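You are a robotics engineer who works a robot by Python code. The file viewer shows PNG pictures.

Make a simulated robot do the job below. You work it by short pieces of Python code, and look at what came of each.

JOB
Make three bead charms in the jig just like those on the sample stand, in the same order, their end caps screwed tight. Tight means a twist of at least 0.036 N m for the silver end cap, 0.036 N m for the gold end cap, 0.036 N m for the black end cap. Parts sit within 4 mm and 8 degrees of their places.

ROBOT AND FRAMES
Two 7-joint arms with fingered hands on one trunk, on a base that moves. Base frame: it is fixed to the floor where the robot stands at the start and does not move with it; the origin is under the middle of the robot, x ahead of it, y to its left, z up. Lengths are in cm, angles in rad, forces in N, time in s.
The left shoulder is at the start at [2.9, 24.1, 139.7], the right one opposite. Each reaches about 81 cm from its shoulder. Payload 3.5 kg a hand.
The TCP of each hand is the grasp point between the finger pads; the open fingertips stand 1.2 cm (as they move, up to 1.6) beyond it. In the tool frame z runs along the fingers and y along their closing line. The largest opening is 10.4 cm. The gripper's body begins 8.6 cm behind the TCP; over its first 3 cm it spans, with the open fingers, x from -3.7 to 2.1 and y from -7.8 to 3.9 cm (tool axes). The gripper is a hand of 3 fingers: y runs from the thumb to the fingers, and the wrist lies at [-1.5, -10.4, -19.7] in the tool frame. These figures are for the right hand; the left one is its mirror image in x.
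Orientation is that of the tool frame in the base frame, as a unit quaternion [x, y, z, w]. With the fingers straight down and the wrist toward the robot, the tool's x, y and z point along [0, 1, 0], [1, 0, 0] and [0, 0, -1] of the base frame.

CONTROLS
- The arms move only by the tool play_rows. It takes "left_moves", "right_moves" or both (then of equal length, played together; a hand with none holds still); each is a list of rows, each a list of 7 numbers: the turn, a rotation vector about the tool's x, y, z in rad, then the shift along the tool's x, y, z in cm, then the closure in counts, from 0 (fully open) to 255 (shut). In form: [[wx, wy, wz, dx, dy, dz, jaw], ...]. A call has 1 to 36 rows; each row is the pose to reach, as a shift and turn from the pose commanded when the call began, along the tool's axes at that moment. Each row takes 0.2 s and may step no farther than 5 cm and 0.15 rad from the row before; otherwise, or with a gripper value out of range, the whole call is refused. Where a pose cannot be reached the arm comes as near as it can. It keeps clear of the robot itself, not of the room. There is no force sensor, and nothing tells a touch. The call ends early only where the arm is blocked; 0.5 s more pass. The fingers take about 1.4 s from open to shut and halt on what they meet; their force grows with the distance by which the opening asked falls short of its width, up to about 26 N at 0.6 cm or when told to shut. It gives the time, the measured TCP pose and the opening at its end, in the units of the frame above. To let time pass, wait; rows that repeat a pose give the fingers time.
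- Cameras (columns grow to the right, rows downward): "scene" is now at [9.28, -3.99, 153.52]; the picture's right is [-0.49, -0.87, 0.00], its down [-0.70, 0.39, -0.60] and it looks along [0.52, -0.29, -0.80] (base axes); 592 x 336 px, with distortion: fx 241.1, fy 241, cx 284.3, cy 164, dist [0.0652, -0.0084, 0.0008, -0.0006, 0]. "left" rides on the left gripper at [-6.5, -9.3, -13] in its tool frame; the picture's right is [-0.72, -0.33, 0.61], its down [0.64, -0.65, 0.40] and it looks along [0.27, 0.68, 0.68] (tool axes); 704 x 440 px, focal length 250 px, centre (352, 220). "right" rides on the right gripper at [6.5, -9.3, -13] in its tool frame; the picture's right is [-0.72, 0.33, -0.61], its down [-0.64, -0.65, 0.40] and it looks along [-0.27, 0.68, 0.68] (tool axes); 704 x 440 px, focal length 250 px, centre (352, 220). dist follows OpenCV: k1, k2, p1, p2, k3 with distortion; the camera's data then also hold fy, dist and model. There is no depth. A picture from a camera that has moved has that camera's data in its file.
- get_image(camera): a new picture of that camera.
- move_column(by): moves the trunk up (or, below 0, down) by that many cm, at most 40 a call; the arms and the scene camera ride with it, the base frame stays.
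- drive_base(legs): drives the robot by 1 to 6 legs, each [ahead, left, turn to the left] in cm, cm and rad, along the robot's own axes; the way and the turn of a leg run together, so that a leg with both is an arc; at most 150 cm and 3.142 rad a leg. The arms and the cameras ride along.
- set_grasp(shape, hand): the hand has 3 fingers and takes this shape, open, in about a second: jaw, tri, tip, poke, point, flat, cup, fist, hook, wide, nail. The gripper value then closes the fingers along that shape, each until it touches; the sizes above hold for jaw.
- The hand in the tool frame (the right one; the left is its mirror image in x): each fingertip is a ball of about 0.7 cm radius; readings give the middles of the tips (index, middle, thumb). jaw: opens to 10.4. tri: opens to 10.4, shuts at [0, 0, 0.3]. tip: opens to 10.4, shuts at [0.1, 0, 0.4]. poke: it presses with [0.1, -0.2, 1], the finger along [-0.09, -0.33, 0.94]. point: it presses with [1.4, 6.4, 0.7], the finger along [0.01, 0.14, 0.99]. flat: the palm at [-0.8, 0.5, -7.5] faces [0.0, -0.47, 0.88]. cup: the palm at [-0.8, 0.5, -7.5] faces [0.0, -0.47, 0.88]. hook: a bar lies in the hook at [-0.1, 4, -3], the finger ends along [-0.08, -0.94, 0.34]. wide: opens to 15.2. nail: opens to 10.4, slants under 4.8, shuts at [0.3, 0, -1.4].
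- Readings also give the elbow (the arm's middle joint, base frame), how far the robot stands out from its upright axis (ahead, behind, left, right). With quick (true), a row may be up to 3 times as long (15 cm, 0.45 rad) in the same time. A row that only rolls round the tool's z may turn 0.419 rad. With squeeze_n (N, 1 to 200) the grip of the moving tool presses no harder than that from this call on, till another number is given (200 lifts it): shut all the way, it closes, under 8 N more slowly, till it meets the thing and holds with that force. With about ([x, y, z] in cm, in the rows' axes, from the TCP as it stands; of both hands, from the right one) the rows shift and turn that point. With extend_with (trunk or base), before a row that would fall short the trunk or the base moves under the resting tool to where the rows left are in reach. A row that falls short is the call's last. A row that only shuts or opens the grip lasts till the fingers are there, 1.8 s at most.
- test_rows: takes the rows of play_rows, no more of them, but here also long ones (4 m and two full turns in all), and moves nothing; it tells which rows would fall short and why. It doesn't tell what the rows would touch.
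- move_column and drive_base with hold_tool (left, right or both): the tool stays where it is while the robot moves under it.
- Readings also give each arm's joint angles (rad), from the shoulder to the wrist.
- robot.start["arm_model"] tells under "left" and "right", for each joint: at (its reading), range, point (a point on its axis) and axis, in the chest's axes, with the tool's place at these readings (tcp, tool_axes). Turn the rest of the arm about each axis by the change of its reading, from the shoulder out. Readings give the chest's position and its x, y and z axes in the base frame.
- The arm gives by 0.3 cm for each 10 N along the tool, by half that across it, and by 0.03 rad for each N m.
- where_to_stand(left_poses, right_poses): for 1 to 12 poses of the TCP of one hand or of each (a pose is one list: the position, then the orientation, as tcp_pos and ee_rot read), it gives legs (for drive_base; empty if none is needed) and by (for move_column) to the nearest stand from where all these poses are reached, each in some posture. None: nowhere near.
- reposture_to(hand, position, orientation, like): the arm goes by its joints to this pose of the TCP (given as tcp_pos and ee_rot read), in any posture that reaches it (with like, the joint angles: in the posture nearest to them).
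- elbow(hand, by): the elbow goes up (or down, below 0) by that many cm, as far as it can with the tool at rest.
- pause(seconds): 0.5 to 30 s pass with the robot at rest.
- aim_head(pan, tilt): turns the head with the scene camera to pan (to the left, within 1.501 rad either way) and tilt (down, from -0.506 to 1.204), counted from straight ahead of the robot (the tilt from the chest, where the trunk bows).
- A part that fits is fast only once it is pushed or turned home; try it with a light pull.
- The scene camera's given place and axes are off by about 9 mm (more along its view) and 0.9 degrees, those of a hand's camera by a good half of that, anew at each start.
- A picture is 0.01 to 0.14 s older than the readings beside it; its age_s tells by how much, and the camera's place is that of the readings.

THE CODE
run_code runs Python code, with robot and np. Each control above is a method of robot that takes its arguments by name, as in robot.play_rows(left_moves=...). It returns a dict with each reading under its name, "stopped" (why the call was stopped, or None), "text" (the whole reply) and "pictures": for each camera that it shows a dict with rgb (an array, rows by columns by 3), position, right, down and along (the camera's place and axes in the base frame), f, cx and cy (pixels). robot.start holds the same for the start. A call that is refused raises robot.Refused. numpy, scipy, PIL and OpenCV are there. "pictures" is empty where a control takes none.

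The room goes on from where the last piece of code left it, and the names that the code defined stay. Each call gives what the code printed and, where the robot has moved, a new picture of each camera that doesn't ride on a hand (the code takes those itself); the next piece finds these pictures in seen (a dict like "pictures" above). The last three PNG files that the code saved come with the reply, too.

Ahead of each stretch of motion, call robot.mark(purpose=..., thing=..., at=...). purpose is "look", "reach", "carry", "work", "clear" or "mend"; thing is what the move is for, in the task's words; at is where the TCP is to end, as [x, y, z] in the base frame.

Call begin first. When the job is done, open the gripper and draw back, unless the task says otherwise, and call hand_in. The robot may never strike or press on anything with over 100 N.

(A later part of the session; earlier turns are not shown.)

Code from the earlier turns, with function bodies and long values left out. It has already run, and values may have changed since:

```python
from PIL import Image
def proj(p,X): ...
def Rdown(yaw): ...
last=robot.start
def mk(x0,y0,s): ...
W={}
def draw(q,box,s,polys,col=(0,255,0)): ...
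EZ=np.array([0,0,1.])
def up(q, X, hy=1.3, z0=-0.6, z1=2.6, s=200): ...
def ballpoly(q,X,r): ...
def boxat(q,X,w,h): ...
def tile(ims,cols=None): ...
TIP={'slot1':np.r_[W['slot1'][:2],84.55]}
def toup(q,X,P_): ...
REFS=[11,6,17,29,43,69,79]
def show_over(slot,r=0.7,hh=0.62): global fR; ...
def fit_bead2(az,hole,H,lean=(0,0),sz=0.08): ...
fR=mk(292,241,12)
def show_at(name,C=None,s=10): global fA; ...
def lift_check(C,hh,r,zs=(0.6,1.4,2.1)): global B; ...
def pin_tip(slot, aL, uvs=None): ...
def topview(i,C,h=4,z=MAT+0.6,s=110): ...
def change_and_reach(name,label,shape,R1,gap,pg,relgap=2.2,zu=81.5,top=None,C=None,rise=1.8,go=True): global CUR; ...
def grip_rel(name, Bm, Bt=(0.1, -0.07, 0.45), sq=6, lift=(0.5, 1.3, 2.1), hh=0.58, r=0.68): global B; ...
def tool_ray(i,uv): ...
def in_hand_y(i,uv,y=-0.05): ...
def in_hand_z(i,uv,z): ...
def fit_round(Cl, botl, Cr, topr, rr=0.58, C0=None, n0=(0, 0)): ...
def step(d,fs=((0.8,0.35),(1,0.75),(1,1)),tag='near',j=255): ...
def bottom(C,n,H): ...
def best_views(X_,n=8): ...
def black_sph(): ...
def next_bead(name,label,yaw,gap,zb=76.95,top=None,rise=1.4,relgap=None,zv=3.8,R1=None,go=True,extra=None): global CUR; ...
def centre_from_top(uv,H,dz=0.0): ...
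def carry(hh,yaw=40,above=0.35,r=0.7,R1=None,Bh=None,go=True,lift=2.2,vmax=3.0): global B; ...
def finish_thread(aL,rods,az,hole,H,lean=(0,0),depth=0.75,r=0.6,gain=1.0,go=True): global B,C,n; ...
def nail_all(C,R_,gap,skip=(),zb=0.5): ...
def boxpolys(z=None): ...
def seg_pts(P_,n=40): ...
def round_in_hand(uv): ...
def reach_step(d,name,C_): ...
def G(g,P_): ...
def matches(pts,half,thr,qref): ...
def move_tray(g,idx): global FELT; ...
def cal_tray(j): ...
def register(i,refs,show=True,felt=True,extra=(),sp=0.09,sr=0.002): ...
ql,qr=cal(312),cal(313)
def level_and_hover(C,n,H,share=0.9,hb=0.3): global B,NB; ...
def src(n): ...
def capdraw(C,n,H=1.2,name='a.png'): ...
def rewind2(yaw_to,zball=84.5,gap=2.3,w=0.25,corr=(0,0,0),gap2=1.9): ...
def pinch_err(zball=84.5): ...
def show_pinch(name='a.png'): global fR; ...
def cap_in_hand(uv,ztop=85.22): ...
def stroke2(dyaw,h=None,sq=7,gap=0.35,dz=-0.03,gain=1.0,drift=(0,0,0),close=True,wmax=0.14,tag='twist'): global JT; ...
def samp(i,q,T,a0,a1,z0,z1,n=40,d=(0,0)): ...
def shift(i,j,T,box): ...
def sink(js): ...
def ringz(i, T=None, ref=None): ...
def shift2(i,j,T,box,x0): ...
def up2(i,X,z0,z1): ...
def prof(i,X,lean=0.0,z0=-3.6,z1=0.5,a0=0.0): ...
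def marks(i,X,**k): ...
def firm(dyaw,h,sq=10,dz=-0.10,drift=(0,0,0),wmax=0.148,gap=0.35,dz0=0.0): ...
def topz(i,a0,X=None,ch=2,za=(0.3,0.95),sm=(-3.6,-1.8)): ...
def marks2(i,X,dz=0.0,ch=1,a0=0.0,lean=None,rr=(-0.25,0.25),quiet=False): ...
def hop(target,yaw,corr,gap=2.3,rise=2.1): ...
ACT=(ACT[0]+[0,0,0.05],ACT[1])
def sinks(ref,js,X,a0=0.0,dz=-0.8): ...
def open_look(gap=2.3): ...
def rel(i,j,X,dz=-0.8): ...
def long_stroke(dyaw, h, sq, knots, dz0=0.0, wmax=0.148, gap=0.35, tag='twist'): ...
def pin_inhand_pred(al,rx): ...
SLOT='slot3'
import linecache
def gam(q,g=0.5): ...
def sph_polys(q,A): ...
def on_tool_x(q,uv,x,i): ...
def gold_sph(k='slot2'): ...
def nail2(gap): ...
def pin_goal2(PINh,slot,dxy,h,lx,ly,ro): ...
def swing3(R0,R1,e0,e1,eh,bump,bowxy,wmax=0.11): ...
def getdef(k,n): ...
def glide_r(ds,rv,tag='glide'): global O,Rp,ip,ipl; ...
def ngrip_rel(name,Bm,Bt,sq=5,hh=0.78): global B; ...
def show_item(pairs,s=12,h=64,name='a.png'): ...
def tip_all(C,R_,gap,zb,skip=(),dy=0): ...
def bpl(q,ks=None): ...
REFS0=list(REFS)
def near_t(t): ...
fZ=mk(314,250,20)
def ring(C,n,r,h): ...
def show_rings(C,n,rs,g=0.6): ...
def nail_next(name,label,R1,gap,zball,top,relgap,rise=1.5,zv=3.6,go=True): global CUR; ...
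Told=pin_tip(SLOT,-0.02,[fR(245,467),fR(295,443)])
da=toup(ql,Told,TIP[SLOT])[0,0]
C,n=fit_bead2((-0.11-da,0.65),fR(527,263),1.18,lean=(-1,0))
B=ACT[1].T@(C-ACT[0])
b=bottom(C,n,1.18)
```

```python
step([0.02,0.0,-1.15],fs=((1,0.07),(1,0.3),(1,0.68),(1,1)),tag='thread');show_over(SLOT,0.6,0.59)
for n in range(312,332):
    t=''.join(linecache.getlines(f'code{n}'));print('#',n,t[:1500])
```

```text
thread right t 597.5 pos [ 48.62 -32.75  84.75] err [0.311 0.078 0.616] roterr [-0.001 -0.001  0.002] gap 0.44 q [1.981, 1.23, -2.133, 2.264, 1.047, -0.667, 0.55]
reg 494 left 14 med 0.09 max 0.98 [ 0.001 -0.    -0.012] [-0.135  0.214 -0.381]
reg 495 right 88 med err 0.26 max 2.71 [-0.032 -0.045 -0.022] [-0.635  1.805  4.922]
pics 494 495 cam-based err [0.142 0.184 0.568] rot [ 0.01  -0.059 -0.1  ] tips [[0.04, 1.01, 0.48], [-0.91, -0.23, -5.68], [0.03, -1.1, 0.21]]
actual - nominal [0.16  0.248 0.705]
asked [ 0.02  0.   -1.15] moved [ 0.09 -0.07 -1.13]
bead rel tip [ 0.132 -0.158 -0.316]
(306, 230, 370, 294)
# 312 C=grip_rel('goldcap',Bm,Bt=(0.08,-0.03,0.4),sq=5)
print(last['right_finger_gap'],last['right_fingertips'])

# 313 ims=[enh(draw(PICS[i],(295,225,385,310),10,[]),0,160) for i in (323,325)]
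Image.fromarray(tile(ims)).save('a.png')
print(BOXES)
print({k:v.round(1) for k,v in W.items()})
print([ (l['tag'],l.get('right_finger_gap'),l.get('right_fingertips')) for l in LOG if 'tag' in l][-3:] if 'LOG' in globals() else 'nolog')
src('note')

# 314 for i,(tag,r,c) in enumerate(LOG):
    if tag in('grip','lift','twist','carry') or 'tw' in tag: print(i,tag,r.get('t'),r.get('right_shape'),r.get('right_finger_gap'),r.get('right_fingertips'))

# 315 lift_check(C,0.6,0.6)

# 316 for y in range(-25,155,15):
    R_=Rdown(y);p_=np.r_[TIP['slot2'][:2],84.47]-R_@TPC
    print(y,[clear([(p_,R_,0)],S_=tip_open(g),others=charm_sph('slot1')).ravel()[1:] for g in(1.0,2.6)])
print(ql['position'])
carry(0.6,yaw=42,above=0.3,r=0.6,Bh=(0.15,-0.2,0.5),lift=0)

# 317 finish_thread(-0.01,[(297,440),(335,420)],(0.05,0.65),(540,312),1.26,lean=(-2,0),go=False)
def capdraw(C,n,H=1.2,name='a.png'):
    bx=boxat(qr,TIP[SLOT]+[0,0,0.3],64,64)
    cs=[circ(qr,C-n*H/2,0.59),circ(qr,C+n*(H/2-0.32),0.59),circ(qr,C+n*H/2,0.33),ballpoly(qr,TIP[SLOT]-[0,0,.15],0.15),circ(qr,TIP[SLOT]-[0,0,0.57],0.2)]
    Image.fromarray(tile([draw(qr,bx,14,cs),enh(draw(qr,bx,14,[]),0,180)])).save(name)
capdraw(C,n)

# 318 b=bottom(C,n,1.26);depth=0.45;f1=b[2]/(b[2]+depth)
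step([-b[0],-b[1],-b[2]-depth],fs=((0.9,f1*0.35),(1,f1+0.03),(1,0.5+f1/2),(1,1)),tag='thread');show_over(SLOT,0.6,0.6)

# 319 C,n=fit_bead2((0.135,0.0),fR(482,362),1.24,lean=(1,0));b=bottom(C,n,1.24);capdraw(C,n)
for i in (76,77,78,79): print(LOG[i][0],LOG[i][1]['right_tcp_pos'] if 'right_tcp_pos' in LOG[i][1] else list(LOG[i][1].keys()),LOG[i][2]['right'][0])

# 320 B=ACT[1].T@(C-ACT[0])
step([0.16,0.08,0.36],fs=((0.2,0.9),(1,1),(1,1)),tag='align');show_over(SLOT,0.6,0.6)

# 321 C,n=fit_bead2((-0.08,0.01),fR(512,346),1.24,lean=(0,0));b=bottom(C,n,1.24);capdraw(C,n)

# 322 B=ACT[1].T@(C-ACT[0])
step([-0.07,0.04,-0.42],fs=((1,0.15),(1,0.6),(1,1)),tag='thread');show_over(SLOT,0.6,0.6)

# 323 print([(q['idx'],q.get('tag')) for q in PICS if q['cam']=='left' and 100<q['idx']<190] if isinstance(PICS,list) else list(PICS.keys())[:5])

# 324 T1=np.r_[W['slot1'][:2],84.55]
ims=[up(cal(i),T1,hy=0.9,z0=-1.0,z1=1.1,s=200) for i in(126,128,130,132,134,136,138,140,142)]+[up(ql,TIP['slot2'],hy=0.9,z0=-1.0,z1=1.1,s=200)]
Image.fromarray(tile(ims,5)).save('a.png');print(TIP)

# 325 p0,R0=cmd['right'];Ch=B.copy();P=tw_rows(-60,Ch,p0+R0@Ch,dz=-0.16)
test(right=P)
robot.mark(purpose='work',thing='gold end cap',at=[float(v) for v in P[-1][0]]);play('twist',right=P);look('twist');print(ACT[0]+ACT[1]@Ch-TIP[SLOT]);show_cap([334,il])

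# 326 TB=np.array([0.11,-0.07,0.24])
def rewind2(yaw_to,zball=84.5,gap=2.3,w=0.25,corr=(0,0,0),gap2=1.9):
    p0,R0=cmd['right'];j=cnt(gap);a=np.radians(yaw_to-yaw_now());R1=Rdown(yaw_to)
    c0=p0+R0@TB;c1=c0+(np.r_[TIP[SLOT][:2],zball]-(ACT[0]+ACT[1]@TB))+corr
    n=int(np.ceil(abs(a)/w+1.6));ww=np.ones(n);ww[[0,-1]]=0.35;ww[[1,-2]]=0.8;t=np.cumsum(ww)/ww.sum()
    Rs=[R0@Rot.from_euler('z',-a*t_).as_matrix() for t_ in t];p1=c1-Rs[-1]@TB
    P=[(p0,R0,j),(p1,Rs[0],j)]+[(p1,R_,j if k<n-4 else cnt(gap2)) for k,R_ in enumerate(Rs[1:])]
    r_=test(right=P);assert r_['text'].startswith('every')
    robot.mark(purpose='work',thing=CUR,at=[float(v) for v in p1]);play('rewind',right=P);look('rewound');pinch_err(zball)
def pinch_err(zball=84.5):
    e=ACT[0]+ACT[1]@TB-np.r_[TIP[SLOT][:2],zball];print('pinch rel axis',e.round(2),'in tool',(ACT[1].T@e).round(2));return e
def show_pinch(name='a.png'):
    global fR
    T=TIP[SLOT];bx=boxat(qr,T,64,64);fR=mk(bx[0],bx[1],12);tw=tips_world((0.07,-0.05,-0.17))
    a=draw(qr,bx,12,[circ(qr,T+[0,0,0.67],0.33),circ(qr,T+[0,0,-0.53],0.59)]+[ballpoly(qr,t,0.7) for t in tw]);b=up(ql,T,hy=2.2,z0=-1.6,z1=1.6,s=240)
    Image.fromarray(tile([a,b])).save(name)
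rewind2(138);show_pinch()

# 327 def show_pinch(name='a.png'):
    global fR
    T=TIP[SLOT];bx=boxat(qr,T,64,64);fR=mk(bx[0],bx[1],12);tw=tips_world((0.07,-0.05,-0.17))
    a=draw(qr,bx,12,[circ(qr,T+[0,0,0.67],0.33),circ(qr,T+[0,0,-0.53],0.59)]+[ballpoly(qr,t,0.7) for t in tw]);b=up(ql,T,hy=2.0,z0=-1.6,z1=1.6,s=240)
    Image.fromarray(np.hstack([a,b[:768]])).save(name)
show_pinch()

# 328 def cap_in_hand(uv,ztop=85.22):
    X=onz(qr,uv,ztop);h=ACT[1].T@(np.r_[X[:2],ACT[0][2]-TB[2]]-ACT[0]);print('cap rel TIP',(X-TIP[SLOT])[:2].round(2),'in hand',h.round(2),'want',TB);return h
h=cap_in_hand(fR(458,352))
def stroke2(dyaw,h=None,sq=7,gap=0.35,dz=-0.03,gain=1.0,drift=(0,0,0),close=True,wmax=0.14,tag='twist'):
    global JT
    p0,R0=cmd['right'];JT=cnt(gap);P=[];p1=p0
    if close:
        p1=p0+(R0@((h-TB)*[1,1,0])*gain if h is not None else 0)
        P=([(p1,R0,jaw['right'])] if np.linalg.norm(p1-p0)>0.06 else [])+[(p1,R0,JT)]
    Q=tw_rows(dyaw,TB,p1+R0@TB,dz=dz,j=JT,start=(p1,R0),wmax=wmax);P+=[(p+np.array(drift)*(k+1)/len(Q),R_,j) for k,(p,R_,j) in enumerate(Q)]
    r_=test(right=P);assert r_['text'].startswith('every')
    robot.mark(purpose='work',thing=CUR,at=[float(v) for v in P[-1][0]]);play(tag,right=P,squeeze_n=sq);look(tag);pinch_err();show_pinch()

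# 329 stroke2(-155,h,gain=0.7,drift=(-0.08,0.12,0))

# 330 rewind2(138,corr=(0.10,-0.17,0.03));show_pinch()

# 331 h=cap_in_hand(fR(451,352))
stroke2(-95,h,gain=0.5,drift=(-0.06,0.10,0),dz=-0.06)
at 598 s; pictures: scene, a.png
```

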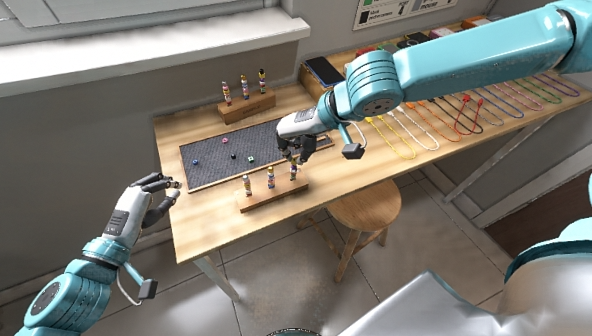

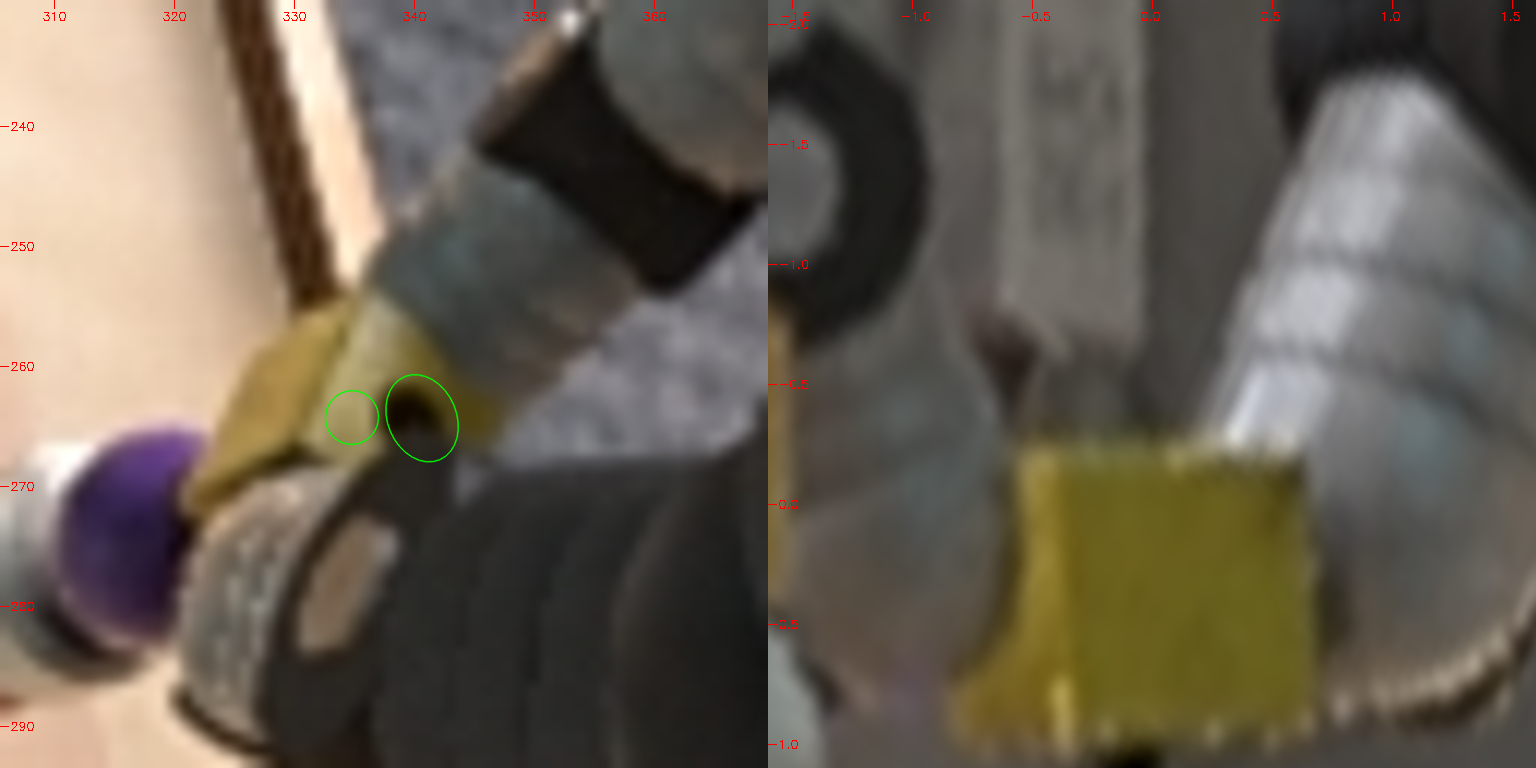

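```python
print([(y,tip_all(W['blackcap'],Rdown(y),1.85,0.8,['blackcap'])[:2]) for y in range(10,101,15)])
REFS[:]=REFS0+[441]
next_bead('blackcap','black end cap',60,1.85,zb=76.85,top=1.2,relgap=2.0)
```

```text
[(10, [('mat', -0.1), ('greencube', 1.5)]), (25, [('mat', -0.1), ('greencube', 0.84)]), (40, [('mat', -0.1), ('greencube', 0.34)]), (55, [('mat', -0.1), ('greencube', 0.29)]), (70, [('mat', -0.1), ('greencube', 0.72)]), (85, [('mat', -0.1), ('greencube', 1.38)]), (100, [('mat', -0.1), ('greencube', 2.09)])]
9 [[ 6.9  7.   7.4  8.   7.   5.5  3.2  0.9 -0.1]
 [20.9 19.1 16.9 14.9 13.2 11.8 10.8 10.5 10.5]
 [ 0.8  0.3  2.1  4.3  5.8  4.3  2.9  1.4  0.7]]
every row is in reach
right fingertips at the last pose, as now bent (base frame): [[63.1, -21.7, 77.1], [63.4, -23.3, 83.3], [62.0, -23.7, 77.3]]
release right t 599.0 pos [ 48.61 -32.73  84.76] err [0.287 0.113 0.623] roterr [-0.001  0.001  0.004] gap 2.12 q [1.981, 1.23, -2.133, 2.264, 1.047, -0.667, 0.55]
reach right t 601.3 pos [ 62.71 -22.77  77.54] err [0.173 0.125 0.49 ] roterr [0.    0.008 0.004] gap 1.99 q [1.669, 0.6, -1.941, 1.396, 1.854, -0.529, -0.443]
reg 496 left 9 med 0.09 max 1.21 [-0.013 -0.016 -0.016] [-0.502 -0.009  0.478]
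reg 497 right 160 med err 0.21 max 3.01 [-0.     0.005 -0.087] [-0.616 -2.867  4.337]
pics 496 497 cam-based err [0.187 0.21  0.373] rot [-0.007  0.615  0.17 ] tips [[0.02, 1.64, 0.3], [-0.92, -0.37, -4.66], [0.04, -1.62, 0.25]]
actual - nominal [0.219 0.259 0.514]
tips [[ 63.435 -21.262  77.285]
 [ 61.797 -24.08   77.353]] mid rel [0.186 0.209 0.439]
at 601 s; pictures: scene, a.png
```

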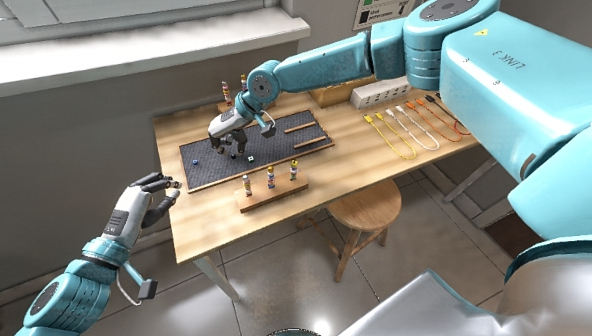

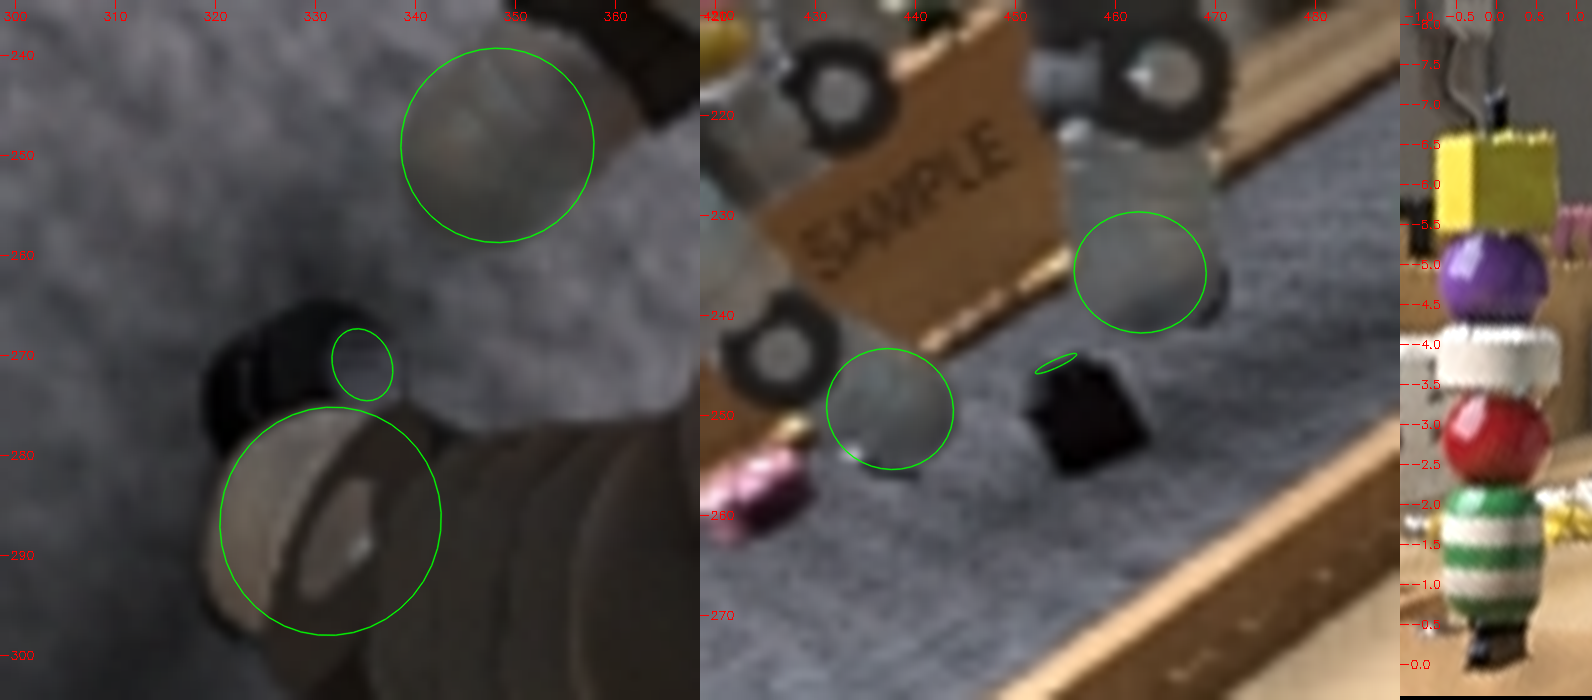

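```python
Bm=centre_from_top(fA(360,369),1.2);C=ACT[0]+ACT[1]@Bm
show_rings(C,EZ,[(0.6,-0.6),(0.6,0.28),(0.33,0.6)],g=0.45)
```

```text
at [ 62.41 -22.91  76.28] in hand [ 0.15 -0.35  1.15]
(307, 251, 351, 295)
at 601 s; pictures: a.png
```

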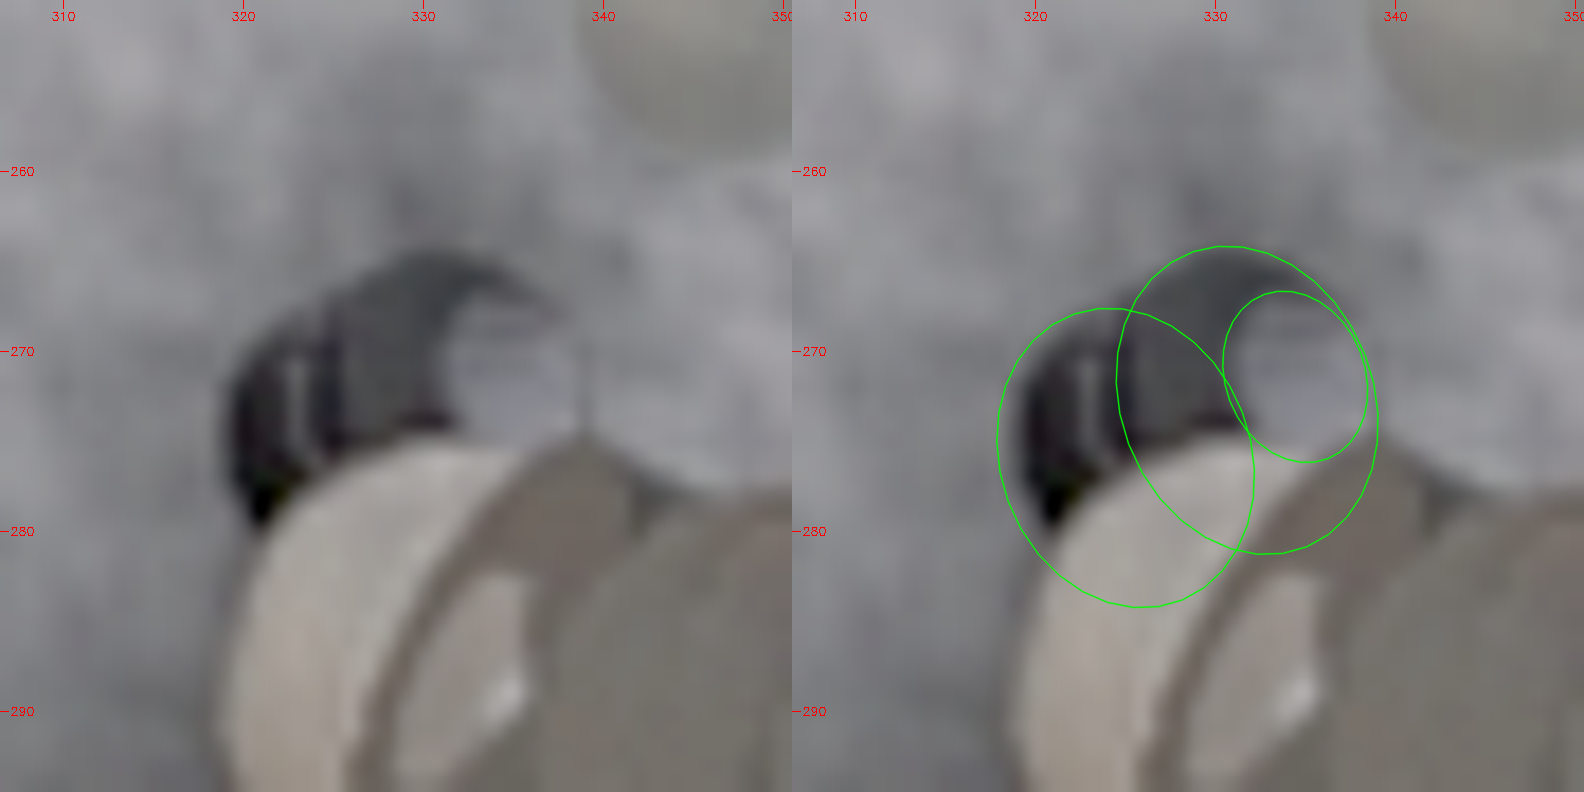

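```python
Bm=centre_from_top(fA(365,370),1.2);C=grip_rel('blackcap',Bm,Bt=(0.1,-0.08,0.38),sq=5);print(last['right_finger_gap'],last['right_fingertips'])
```

```text
at [ 62.45 -22.92  76.28] in hand [ 0.11 -0.33  1.15]
move [-0.146 -0.211 -0.764]
grip right t 603.3 pos [ 62.55 -22.96  76.74] err [0.147 0.144 0.492] roterr [ 0.    -0.002  0.001] gap 1.05 q [1.651, 0.604, -1.941, 1.395, 1.848, -0.518, -0.45]
reg 498 left 9 med 0.1 max 1.62 [ 0.019 -0.001  0.004] [-0.376 -0.007 -0.358]
reg 499 right 145 med err 0.24 max 2.95 [-0.002  0.063  0.012] [ 0.167 -2.963  0.371]
pics 498 499 cam-based err [0.136 0.217 0.455] rot [-0.011 -0.021 -0.016] tips [[0.06, 1.01, 0.37], [-0.95, -0.38, -5.21], [0.05, -1.3, 0.2]]
actual - nominal [0.18  0.269 0.558]
in hand [ 0.061 -0.068  0.424]
tips [[ 62.902 -21.99   76.499]
 [ 61.762 -23.998  76.681]] mid rel [-0.115 -0.078 -0.27 ]
1.05 [[0.06, 1.01, 0.37], [-0.95, -0.38, -5.21], [0.05, -1.3, 0.2]]
at 603 s; pictures: scene, a.png
```

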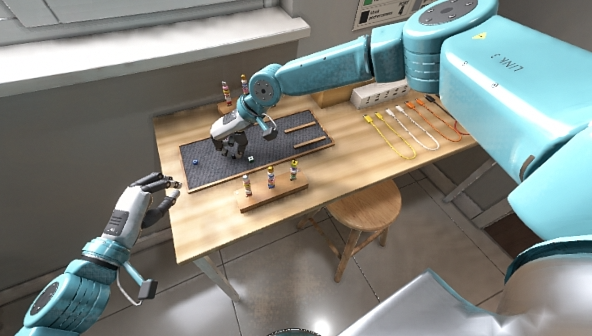

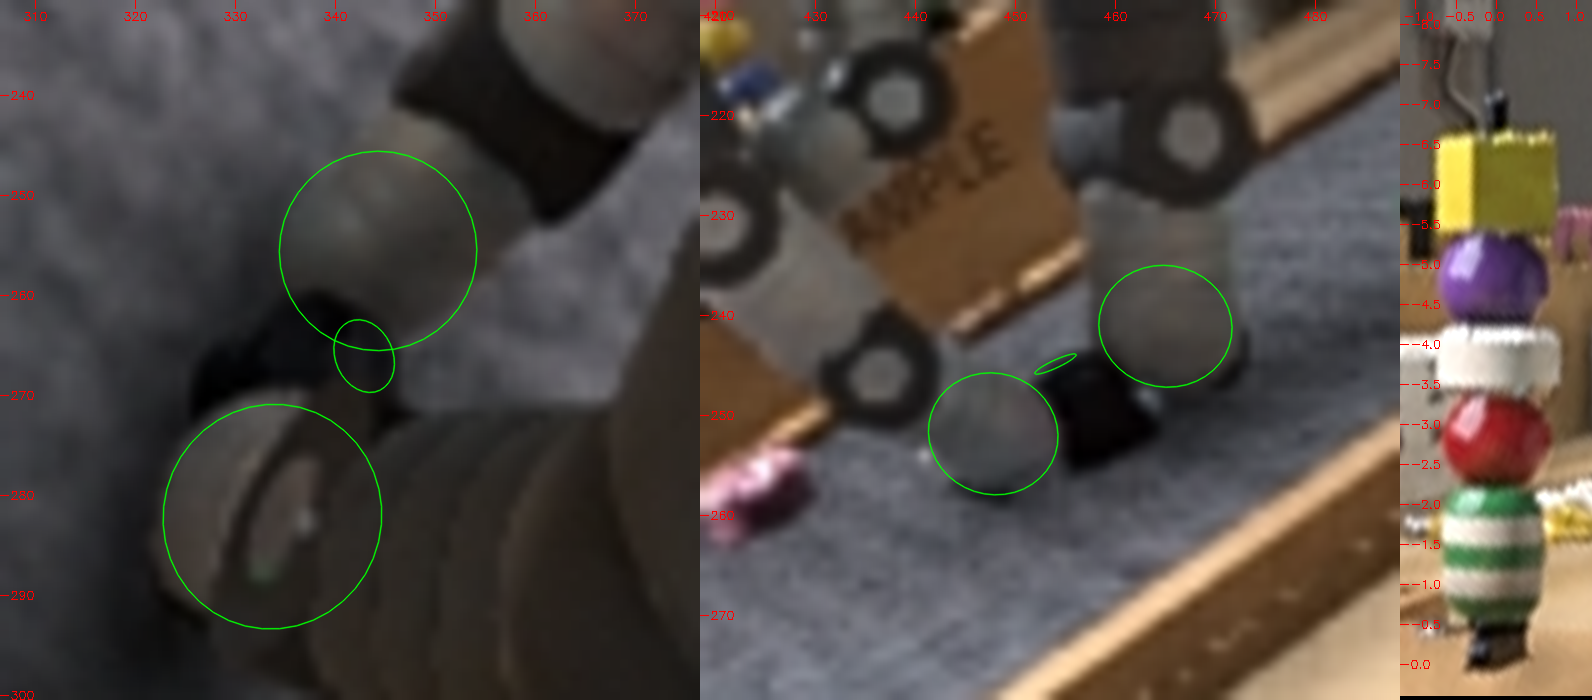

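```python
lift_check(ACT[0]+ACT[1]@np.array([0.1,-0.16,0.43]),0.6,0.6);C=ACT[0]+ACT[1]@B
Image.fromarray(tile([draw(gam(qr,0.5),boxat(qr,C,44,44),17,[proj(qr,ring(C,EZ,r_,h_)) for r_,h_ in[(0.6,-0.6),(0.6,0.28),(0.33,0.6)]]),up(gam(ql,0.6),C,hy=1.9,z0=-1.9,z1=1.9,s=192)])).save('a.png')
```

```text
[ 0.1  -0.16  0.43]
lift right t 604.4 pos [ 62.43 -22.89  78.75] err [0.035 0.212 0.394] roterr [-0.    -0.004 -0.001] gap 0.93 q [1.695, 0.623, -1.936, 1.435, 1.834, -0.546, -0.408]
reg 500 left 11 med 0.07 max 5.42 [-0.009 -0.008 -0.025] [-0.282  0.089  0.09 ]
reg 501 right 170 med err 0.19 max 3.08 [-0.005  0.009 -0.018] [ 0.427 -2.237  1.162]
pics 500 501 cam-based err [0.107 0.279 0.356] rot [-0.01  -0.052 -0.043] tips [[0.11, 1.18, 0.37], [-0.86, -0.22, -5.67], [0.13, -1.26, 0.31]]
actual - nominal [0.143 0.333 0.467]
(305, 237, 369, 301)
at 604 s; pictures: scene, a.png
```

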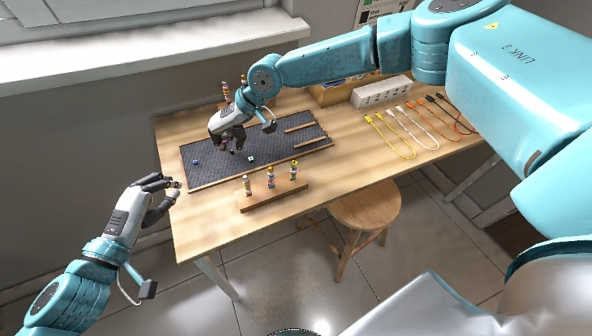

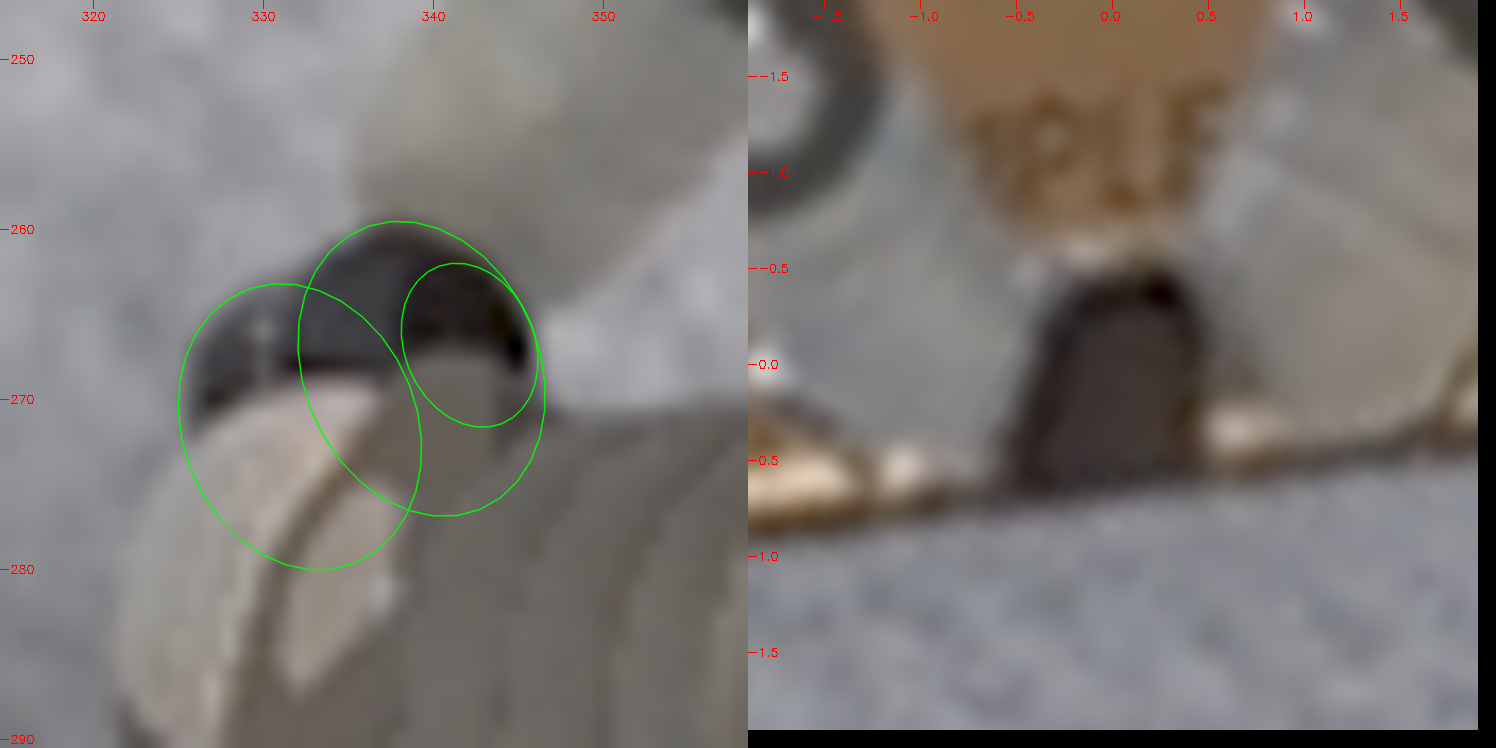

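```python
REFS[:]=REFS0;TIP['slot3'][1]-=0.05;carry(0.6,yaw=42,above=0.15,r=0.6,Bh=(0.09,-0.17,0.44),lift=0,vmax=2.8)
def show_capfit(C,n,name='a.png'):
    global fZ
    bx=boxat(qr,TIP[SLOT]+[0,0,0.3],48,48);fZ=mk(bx[0],bx[1],16);T=TIP[SLOT]
    pl=[proj(qr,ring(C,n,r_,h_)) for r_,h_ in[(0.6,-0.6),(0.6,0.28),(0.33,0.6)]]+[ballpoly(qr,T-[0,0,.12],0.12),proj(qr,ring(T,EZ,0.24,-0.57))]
    Image.fromarray(tile([draw(gam(qr,0.6),bx,16,pl),up(gam(ql,0.65),T,hy=1.6,z0=-1.1,z1=2.1,s=240)])).save(name)
    Image.fromarray(draw(gam(qr,0.6),bx,16,[])).save('b.png')
show_capfit(ACT[0]+ACT[1]@B,EZ)
```

```text
12 [[ 2.2  4.   6.1  7.7  8.7  8.9  8.5  8.4  8.2  7.7  7.4  7.3]
 [10.8 11.4 12.4 13.7 15.3 17.1 19.  20.5 21.  20.9 20.8 20.8]
 [ 6.5  7.8  6.9  5.5  4.3  3.3  1.9  1.2  1.1  0.6  0.2  0.1]]
every row is in reach
right fingertips at the last pose, as now bent (base frame): [[49.1, -31.3, 85.8], [48.7, -33.0, 91.9], [47.4, -32.9, 85.9]]
carry right t 606.9 pos [ 48.51 -32.23  86.16] err [0.207 0.094 0.42 ] roterr [-0.005 -0.006  0.002] gap 0.94 q [2.044, 1.225, -2.149, 2.274, 1.127, -0.67, 0.485]
reg 502 left 14 med 0.08 max 1.44 [-0.001  0.005 -0.01 ] [-0.154  0.173 -0.477]
reg 503 right 96 med err 0.36 max 2.38 [-0.242 -0.112 -0.061] [-1.744  4.307  3.802]
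pics 502 503 cam-based err [0.056 0.261 0.451] rot [-0.352 -0.487 -0.128] tips [[0.11, 1.18, 0.37], [-0.86, -0.22, -5.67], [0.13, -1.26, 0.31]]
actual - nominal [0.085 0.328 0.544]
bead rel tip [0.06  0.259 1.2  ]
(298, 244, 362, 308)
at 607 s; pictures: scene, a.png, b.png
```

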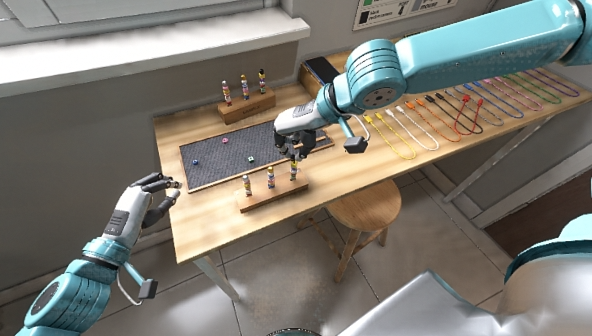

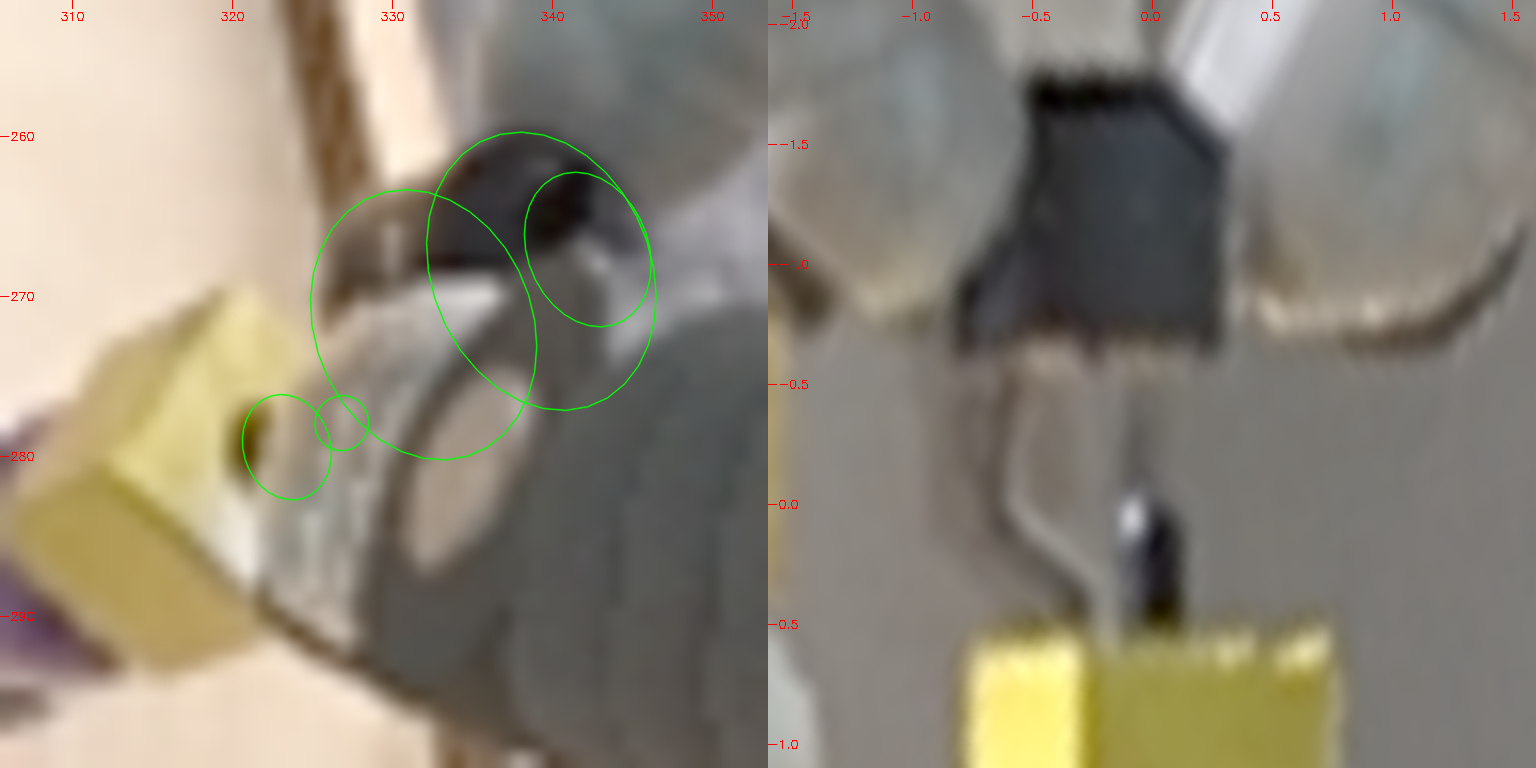

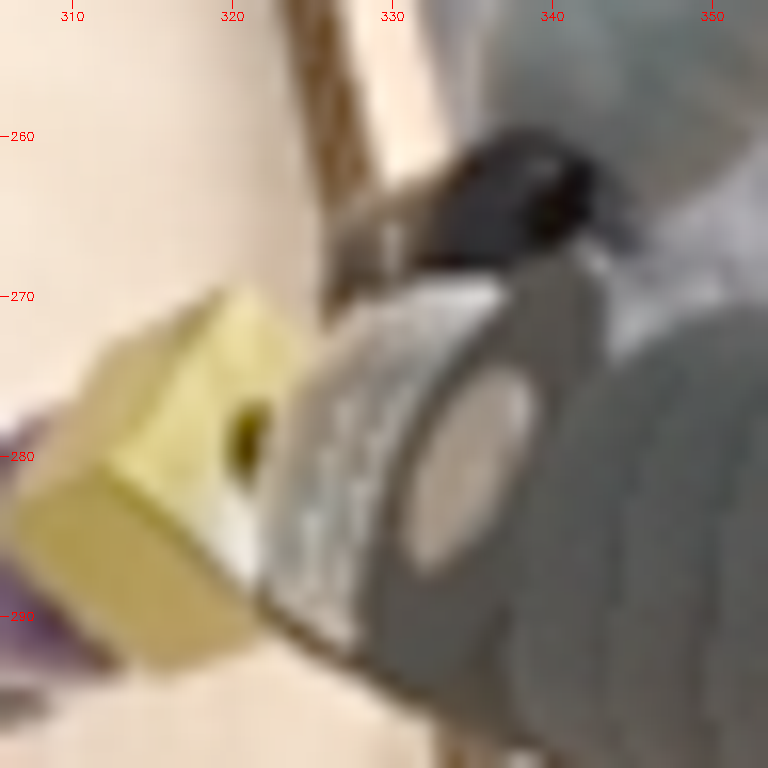

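```python
Told=pin_tip(SLOT,-0.02);da=toup(ql,Told,TIP[SLOT])[0,0]
C,n=fit_bead2((-0.25-da,0.62),proj(qr,ACT[0]+ACT[1]@B+[0,0,0.54])+[0.1,-0.3],1.2,lean=(0,0));B=ACT[1].T@(C-ACT[0]);b=bottom(C,n,1.2)
step([-b[0]*0.9,-b[1]*0.9,-0.12],fs=((0.7,0.5),(1,1),(1,1)),tag='align');print((ACT[0]+ACT[1]@B-TIP[SLOT]).round(2));show_capfit(ACT[0]+ACT[1]@B,EZ)
```

```text
tip moved [0.019 0.005] rel slot [0.02 0.07 7.2 ]
centre rel tip [0.154 0.286 1.109] n [0. 0. 1.] res [ 0.4 -1.1  0.5 -0.3] in hand [ 0.039 -0.064  0.531]
bottom rel tip [0.15 0.29 0.51]
align right t 607.7 pos [ 48.42 -32.43  86.16] err [0.267 0.152 0.525] roterr [0.001 0.002 0.004] gap 0.94 q [2.042, 1.236, -2.152, 2.274, 1.131, -0.668, 0.473]
reg 504 left 13 med 0.14 max 1.89 [-0.017 -0.003 -0.029] [-0.288  0.086  0.204]
reg 505 right 100 med err 0.38 max 2.16 [-0.153 -0.071  0.01 ] [-2.969  4.361  4.795]
pics 504 505 cam-based err [0.057 0.303 0.494] rot [-0.003  0.009 -0.04 ] tips [[0.11, 1.18, 0.37], [-0.86, -0.22, -5.67], [0.13, -1.26, 0.31]]
actual - nominal [0.074 0.368 0.603]
asked [-0.14 -0.26 -0.12] moved [-0.15 -0.22 -0.06]
[0.   0.07 1.05]
at 608 s; pictures: scene, a.png, b.png
```

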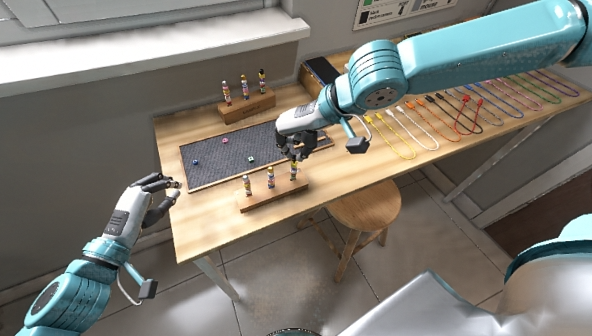

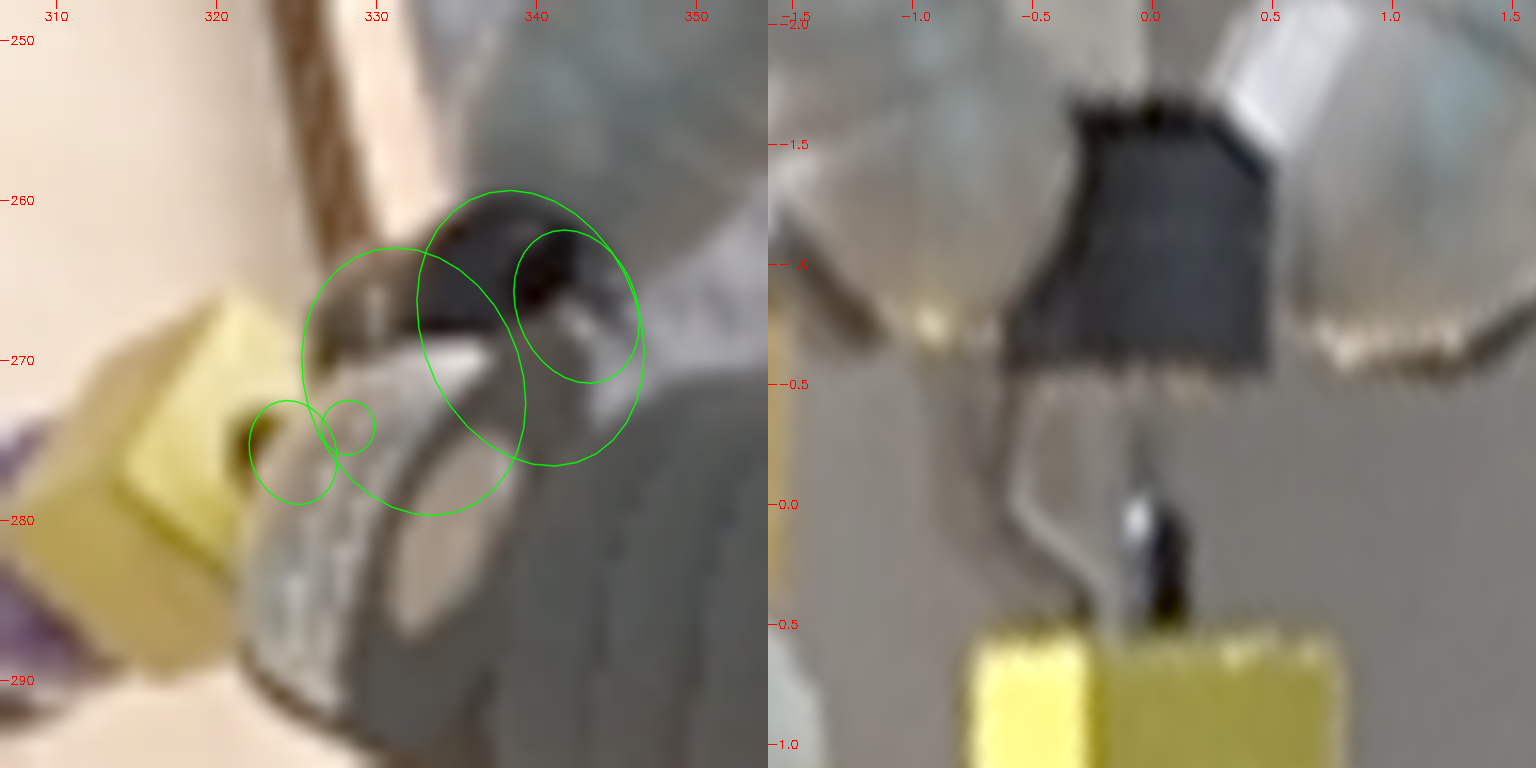

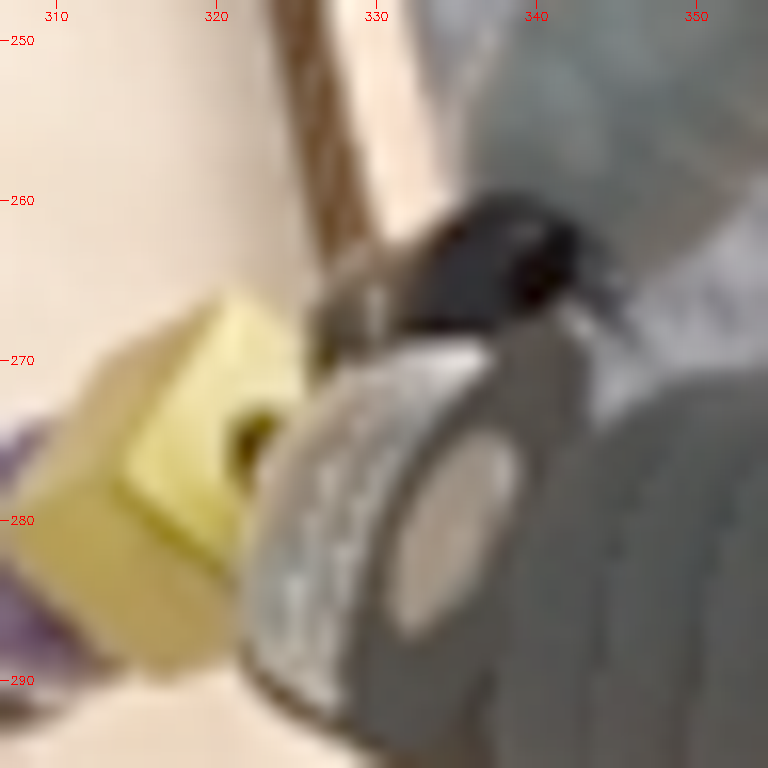

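```python
B=B-ACT[1].T@np.array([-0.03,0,-0.07])
step([-0.03,-0.06,-0.4],fs=((1,0.4),(1,0.85),(1,1)),tag='align');print((ACT[0]+ACT[1]@B-TIP[SLOT]).round(2));show_capfit(ACT[0]+ACT[1]@B,EZ)
```

```text
align right t 608.7 pos [ 48.3  -32.45  85.84] err [0.179 0.184 0.593] roterr [0.002 0.004 0.005] gap 0.94 q [2.032, 1.236, -2.154, 2.272, 1.117, -0.661, 0.476]
reg 506 left 14 med 0.07 max 0.39 [ 0.002 -0.009 -0.012] [-0.373  0.055 -0.2  ]
reg 507 right 88 med err 0.3 max 2.53 [-0.128 -0.069 -0.234] [-2.596  2.21   5.947]
pics 506 507 cam-based err [0.123 0.275 0.507] rot [ 0.144  0.246 -0.007] tips [[0.11, 1.18, 0.37], [-0.86, -0.22, -5.67], [0.13, -1.26, 0.31]]
actual - nominal [0.138 0.348 0.628]
asked [-0.03 -0.06 -0.4 ] moved [ 0.03 -0.08 -0.38]
[ 0.07 -0.01  0.74]
at 609 s; pictures: scene, a.png, b.png
```

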